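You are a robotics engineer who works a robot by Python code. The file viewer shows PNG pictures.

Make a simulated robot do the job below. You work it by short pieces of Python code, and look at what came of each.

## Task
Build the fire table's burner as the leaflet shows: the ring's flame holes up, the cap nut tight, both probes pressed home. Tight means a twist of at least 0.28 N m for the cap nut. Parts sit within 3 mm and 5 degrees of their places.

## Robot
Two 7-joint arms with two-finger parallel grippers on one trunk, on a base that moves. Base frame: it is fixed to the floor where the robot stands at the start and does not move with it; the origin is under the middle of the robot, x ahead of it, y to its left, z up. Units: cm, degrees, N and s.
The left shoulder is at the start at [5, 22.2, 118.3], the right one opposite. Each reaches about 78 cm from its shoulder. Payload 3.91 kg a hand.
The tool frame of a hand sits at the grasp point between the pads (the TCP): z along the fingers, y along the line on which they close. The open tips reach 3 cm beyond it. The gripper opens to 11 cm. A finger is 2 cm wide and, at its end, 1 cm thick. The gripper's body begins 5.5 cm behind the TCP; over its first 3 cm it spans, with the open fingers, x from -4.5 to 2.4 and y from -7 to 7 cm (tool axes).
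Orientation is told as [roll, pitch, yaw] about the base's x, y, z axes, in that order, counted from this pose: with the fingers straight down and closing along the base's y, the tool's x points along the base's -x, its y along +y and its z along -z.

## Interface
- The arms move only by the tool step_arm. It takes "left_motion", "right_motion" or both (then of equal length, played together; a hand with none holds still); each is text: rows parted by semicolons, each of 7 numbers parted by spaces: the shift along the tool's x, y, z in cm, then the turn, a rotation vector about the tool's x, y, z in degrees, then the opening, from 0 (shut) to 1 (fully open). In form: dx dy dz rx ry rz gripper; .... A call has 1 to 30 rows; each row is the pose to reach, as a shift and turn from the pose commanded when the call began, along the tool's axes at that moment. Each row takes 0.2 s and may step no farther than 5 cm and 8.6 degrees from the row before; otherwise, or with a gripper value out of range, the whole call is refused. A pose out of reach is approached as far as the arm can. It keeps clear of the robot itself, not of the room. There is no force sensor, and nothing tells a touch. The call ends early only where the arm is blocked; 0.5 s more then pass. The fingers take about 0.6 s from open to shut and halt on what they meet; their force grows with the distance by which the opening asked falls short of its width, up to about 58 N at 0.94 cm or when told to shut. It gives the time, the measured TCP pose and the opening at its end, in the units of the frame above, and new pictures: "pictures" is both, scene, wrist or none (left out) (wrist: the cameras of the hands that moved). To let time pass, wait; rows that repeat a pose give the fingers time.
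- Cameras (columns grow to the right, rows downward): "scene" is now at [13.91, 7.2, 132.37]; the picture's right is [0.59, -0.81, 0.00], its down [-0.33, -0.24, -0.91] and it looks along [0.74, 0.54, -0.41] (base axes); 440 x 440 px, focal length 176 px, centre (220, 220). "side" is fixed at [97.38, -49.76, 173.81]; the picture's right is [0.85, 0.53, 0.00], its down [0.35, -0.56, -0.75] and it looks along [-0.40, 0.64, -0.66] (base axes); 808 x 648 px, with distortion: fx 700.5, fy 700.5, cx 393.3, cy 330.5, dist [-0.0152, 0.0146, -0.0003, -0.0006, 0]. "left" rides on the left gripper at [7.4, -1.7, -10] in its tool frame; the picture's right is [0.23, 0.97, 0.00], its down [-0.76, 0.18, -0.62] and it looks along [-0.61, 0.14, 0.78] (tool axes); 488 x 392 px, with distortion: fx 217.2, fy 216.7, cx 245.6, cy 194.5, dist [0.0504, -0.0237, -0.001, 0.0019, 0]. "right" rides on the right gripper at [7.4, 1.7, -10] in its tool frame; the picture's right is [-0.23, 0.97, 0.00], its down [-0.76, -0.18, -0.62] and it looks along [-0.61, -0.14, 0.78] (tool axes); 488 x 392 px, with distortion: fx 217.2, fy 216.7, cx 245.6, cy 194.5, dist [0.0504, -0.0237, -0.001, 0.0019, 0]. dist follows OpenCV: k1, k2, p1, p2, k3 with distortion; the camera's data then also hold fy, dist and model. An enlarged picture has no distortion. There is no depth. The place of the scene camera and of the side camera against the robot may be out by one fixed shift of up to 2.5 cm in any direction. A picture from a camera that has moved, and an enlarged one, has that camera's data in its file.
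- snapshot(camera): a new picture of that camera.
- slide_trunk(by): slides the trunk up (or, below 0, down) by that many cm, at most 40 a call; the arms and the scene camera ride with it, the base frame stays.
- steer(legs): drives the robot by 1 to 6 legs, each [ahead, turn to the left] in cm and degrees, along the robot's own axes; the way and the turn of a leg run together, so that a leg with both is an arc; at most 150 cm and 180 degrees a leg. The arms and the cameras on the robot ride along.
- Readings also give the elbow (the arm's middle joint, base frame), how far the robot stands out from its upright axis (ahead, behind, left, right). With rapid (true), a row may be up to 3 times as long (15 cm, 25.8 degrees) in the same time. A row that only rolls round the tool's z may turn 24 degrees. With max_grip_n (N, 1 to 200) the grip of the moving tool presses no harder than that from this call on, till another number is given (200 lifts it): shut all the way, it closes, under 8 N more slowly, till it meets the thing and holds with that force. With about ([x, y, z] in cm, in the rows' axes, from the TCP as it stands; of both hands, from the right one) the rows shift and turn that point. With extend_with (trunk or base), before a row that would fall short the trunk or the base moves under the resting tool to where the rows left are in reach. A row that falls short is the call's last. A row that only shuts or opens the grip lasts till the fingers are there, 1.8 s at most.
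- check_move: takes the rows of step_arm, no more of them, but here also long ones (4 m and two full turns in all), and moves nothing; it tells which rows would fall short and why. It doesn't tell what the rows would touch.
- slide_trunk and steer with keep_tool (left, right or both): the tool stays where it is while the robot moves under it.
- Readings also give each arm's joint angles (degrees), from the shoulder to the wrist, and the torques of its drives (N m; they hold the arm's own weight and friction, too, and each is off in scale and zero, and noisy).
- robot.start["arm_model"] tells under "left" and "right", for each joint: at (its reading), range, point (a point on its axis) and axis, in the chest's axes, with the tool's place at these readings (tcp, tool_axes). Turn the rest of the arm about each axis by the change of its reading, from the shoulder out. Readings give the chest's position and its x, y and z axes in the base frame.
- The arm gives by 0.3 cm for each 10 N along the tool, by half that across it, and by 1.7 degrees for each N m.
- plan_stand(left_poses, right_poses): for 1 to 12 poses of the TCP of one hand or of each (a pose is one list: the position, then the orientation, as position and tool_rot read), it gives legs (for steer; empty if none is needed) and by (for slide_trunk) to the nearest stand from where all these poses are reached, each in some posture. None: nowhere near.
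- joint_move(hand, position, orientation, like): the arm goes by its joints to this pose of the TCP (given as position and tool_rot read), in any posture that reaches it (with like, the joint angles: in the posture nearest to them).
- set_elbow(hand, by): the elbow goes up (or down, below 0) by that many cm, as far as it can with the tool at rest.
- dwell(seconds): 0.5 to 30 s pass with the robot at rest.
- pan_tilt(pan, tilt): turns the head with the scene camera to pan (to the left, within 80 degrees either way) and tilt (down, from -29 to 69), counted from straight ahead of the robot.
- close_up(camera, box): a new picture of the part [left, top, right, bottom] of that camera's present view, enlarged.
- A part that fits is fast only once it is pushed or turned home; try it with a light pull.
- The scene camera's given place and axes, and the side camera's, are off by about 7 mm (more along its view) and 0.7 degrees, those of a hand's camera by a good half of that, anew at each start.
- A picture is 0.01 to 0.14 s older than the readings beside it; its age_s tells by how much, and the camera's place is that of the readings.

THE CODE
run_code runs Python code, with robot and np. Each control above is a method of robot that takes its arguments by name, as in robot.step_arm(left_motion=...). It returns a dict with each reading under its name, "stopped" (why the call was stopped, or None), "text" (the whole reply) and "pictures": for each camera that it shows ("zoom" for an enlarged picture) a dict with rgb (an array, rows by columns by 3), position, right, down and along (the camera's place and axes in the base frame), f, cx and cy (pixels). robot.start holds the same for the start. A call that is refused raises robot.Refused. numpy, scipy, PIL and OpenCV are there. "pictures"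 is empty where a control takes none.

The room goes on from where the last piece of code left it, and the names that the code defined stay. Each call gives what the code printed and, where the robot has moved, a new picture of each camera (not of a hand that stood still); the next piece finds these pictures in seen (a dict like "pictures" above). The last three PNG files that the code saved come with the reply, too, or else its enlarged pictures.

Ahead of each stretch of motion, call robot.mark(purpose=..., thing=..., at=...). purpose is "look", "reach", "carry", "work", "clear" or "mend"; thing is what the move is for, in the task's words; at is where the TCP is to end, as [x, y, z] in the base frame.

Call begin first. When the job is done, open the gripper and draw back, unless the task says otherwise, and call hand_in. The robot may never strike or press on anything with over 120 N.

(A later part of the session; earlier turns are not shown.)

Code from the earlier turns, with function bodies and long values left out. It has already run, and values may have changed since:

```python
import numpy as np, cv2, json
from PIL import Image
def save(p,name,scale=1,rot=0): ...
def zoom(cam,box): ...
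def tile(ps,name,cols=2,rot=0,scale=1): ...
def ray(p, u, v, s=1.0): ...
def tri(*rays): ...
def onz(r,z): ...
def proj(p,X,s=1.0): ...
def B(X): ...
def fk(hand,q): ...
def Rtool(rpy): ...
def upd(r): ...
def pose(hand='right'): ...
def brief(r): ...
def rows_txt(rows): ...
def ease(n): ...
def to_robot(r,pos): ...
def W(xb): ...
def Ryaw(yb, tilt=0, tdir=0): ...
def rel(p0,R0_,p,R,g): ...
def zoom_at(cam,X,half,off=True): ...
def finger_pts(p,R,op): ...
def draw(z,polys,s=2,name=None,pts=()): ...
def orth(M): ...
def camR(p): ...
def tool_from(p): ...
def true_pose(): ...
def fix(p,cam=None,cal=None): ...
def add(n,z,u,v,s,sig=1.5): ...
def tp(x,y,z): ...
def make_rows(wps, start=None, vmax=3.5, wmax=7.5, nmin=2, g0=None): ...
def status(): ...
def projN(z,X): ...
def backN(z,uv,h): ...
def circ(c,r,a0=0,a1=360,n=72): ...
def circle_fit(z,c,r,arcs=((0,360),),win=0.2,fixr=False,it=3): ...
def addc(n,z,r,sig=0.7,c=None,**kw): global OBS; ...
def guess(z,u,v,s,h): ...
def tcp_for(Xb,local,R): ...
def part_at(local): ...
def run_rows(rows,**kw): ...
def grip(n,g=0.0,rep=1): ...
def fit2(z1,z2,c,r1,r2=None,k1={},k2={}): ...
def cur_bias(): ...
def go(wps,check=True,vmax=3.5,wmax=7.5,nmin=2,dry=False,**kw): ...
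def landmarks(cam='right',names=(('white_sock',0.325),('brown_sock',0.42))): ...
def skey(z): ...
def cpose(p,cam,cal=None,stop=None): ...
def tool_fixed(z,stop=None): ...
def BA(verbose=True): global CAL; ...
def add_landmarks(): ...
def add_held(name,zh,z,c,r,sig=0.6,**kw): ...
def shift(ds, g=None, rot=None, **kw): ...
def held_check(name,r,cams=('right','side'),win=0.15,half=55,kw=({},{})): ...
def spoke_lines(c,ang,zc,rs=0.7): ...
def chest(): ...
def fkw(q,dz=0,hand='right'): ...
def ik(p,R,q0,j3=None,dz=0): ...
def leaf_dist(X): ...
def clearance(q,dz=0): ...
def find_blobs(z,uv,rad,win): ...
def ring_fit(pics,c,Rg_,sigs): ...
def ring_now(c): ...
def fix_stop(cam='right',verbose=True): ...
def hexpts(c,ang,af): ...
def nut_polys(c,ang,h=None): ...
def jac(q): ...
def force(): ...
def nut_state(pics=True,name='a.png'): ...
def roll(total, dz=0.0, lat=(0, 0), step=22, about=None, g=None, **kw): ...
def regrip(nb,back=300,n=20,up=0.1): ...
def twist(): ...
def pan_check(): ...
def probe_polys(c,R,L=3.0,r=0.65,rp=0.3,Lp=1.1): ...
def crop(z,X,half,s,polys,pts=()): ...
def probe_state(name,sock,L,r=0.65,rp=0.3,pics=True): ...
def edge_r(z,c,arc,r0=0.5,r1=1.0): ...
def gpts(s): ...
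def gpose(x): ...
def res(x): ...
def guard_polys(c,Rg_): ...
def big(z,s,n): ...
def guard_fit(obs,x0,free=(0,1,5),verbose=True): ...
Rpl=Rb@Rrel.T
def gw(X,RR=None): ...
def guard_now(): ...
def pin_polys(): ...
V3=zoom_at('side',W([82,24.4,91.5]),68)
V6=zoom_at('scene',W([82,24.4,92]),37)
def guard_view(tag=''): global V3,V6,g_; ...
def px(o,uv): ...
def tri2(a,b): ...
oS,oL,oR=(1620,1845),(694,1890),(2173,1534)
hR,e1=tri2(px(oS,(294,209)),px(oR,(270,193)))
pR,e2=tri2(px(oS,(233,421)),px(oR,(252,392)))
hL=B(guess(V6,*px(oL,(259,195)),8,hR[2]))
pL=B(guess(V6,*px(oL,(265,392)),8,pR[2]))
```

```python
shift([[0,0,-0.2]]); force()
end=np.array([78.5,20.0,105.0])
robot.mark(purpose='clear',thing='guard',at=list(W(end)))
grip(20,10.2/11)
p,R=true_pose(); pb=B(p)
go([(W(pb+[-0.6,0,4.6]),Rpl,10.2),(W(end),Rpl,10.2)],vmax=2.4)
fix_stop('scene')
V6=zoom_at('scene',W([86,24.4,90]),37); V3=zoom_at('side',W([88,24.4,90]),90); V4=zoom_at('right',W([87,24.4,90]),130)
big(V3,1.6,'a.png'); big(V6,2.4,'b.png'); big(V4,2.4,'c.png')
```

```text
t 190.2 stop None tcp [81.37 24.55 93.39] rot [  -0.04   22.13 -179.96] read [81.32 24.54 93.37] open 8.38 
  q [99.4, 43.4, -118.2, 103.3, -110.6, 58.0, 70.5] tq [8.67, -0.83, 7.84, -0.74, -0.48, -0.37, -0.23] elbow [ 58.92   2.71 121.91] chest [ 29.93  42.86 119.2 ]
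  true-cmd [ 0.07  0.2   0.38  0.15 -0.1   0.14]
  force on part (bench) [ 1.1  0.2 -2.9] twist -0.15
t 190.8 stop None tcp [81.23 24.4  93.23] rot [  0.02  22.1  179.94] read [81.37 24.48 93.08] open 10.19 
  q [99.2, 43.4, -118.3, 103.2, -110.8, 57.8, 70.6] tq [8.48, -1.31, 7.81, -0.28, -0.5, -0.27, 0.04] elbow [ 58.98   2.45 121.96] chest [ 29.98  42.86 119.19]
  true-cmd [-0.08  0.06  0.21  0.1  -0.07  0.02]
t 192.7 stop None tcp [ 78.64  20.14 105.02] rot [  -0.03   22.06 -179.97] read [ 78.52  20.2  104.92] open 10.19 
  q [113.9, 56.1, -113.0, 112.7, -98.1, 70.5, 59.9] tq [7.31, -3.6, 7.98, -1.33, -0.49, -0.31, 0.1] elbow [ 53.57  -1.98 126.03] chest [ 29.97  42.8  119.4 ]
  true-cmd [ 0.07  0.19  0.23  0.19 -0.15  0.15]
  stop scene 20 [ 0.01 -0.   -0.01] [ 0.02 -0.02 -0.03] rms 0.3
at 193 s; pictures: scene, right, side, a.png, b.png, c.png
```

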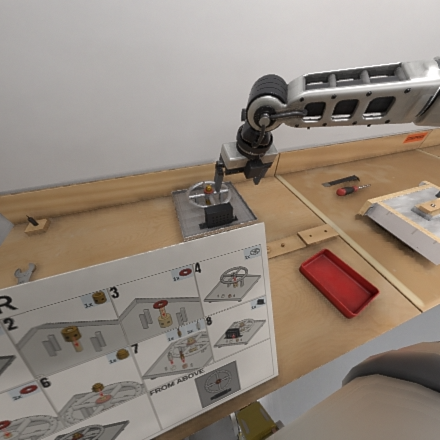

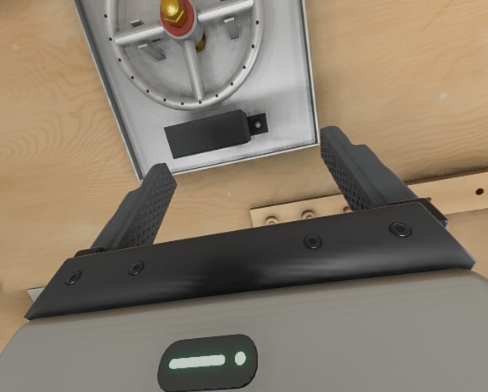

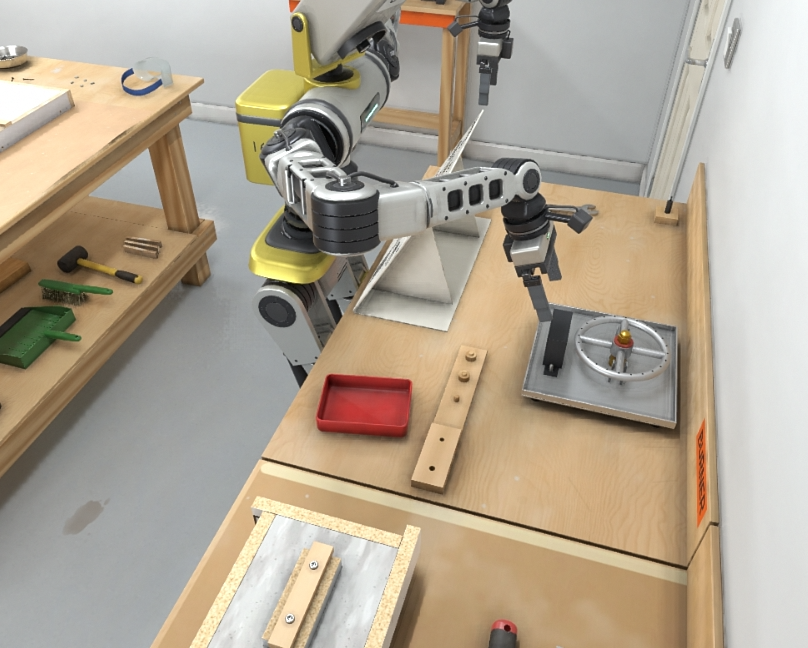

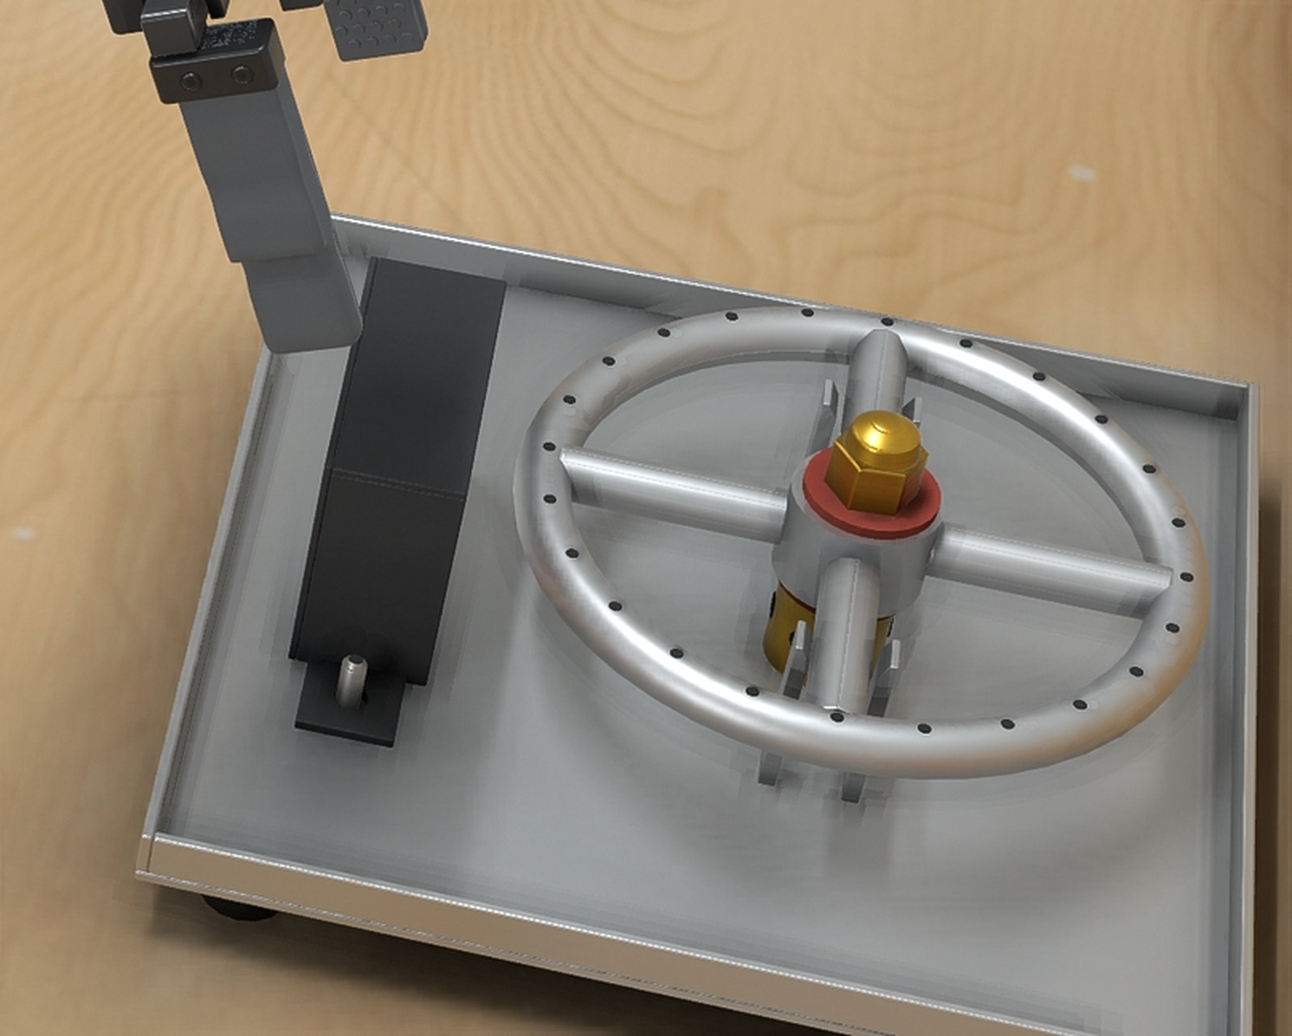

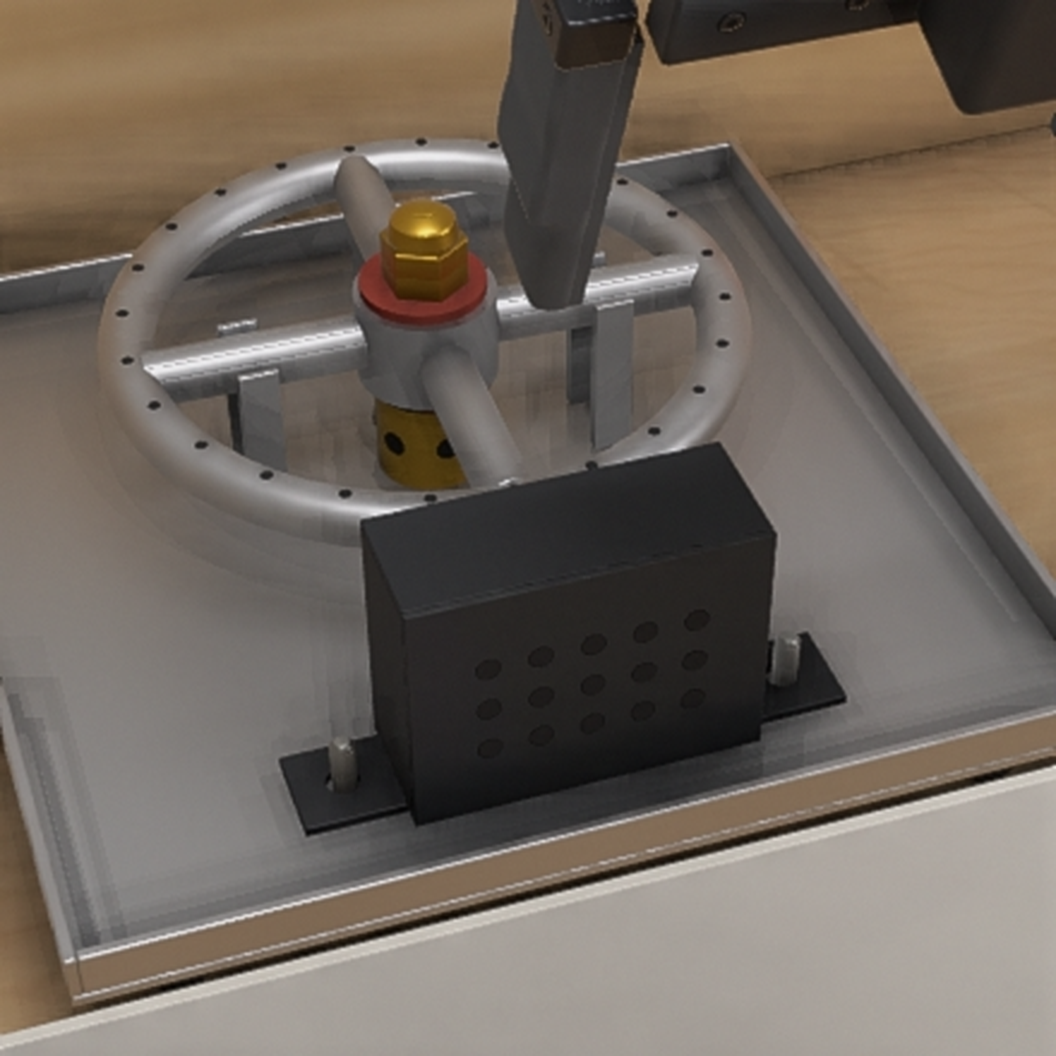

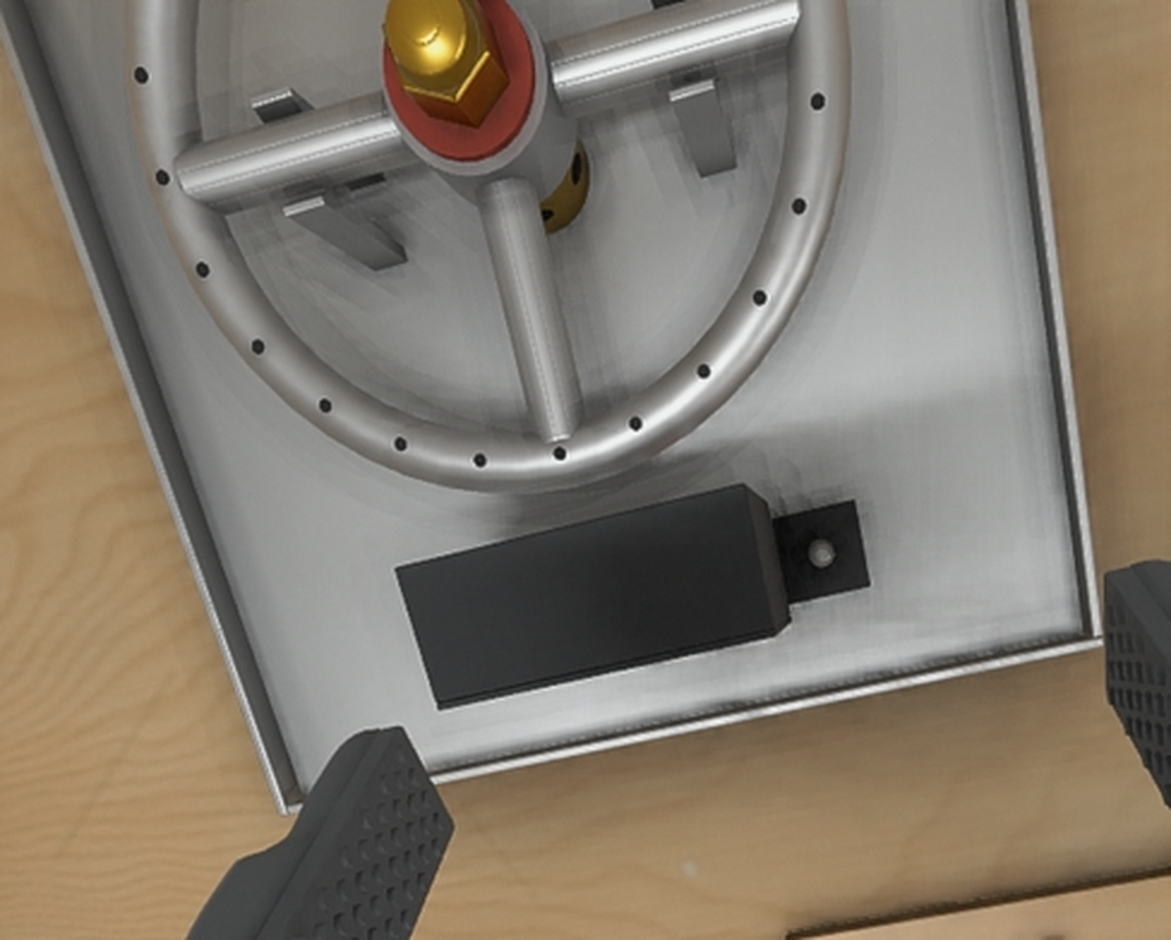

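```python
gf=guard_fit([(V3,1.6,dict(TFL=(372,257),TBL=(507,281),TBR=(466,495),TFR=(329,467),BFR=(289,657),BBR=(427,685),RF=(295,723),RB=(393,741))),
 (V6,2.4,dict(TFL=(405,617),TBL=(361,521),TBR=(720,443),TFR=(776,534),BFL=(416,824),BFR=(759,740),LB=(279,758),LF=(307,828),RF=(846,695),RB=(806,633)))],[81.8,24.42,87.31,0,0,0],free=(0,1,2,3,4,5))
za=zoom('scene',[196,285,280,369]); zb=zoom('scene',[176,345,260,429])
im=Image.new('RGB',(1600,800))
for i,z in enumerate((za,zb)): im.paste(Image.fromarray(z['rgb']).resize((800,800),Image.LANCZOS),(800*i,0))
im.save('a.png')
now=robot.snapshot(camera='side')['pictures']['side']['rgb']; st0=robot.start['pictures']['side']['rgb']
Image.fromarray(np.hstack([st0,now])).save('b.png')
```

```text
[81.88 24.46 87.36  0.12 -0.06 -0.04] [-0.2  0.  -0.1 -0.2] rms 0.5
at 193 s; pictures: a.png, b.png
```

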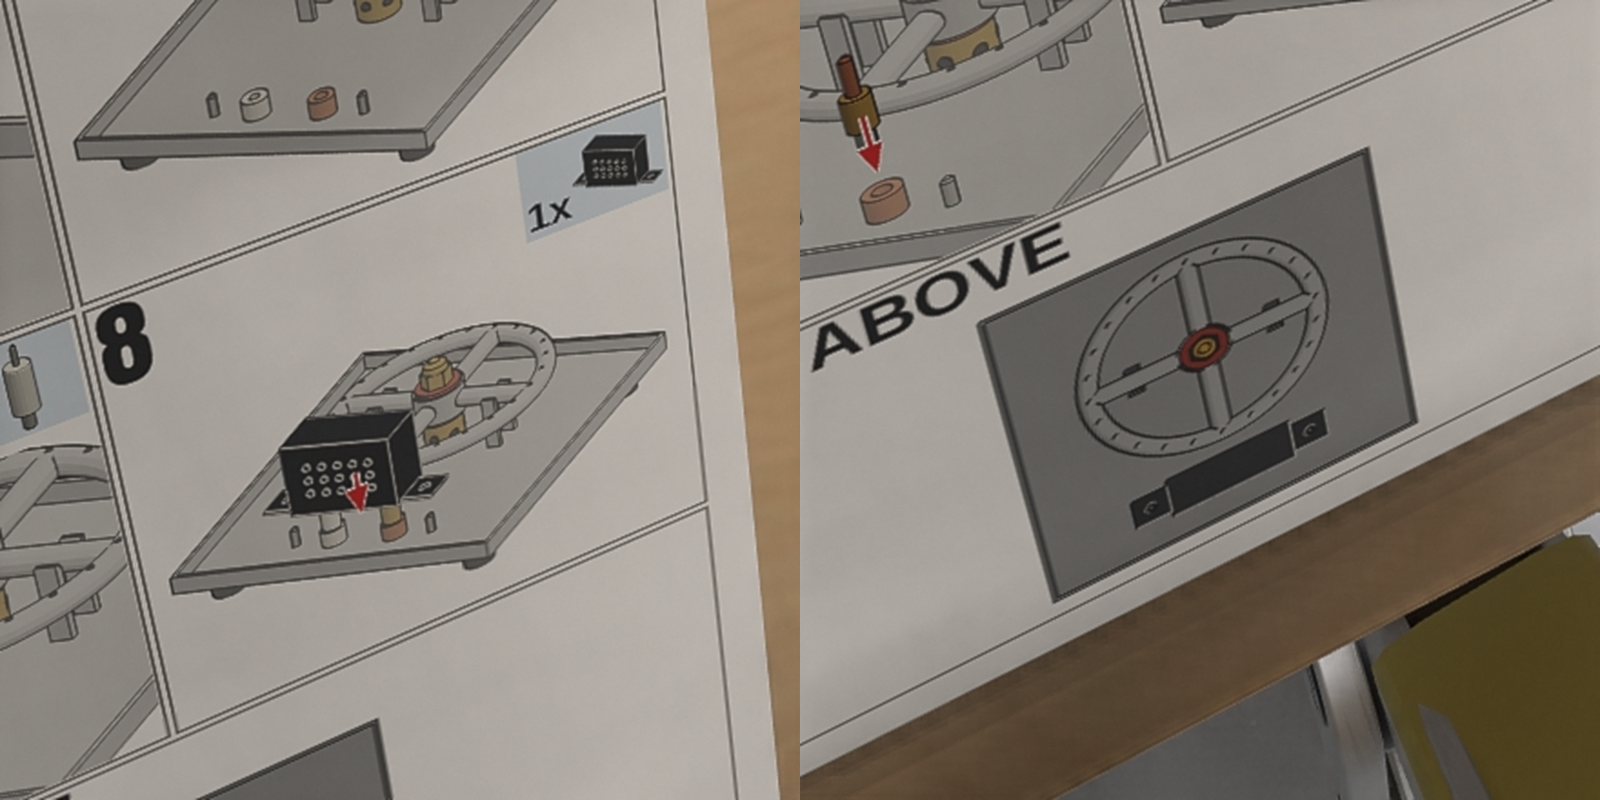

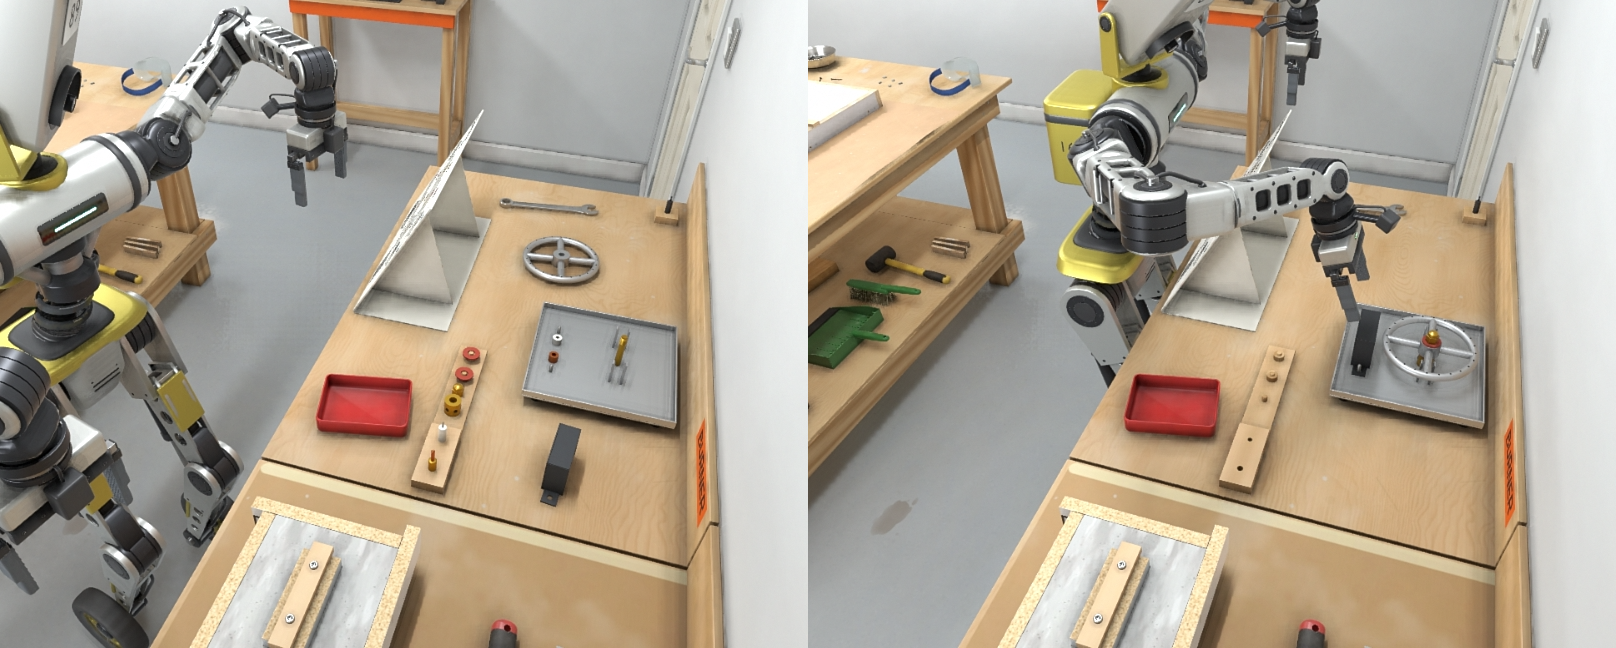

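Request:
hand_in()

```text
Handed in.
```

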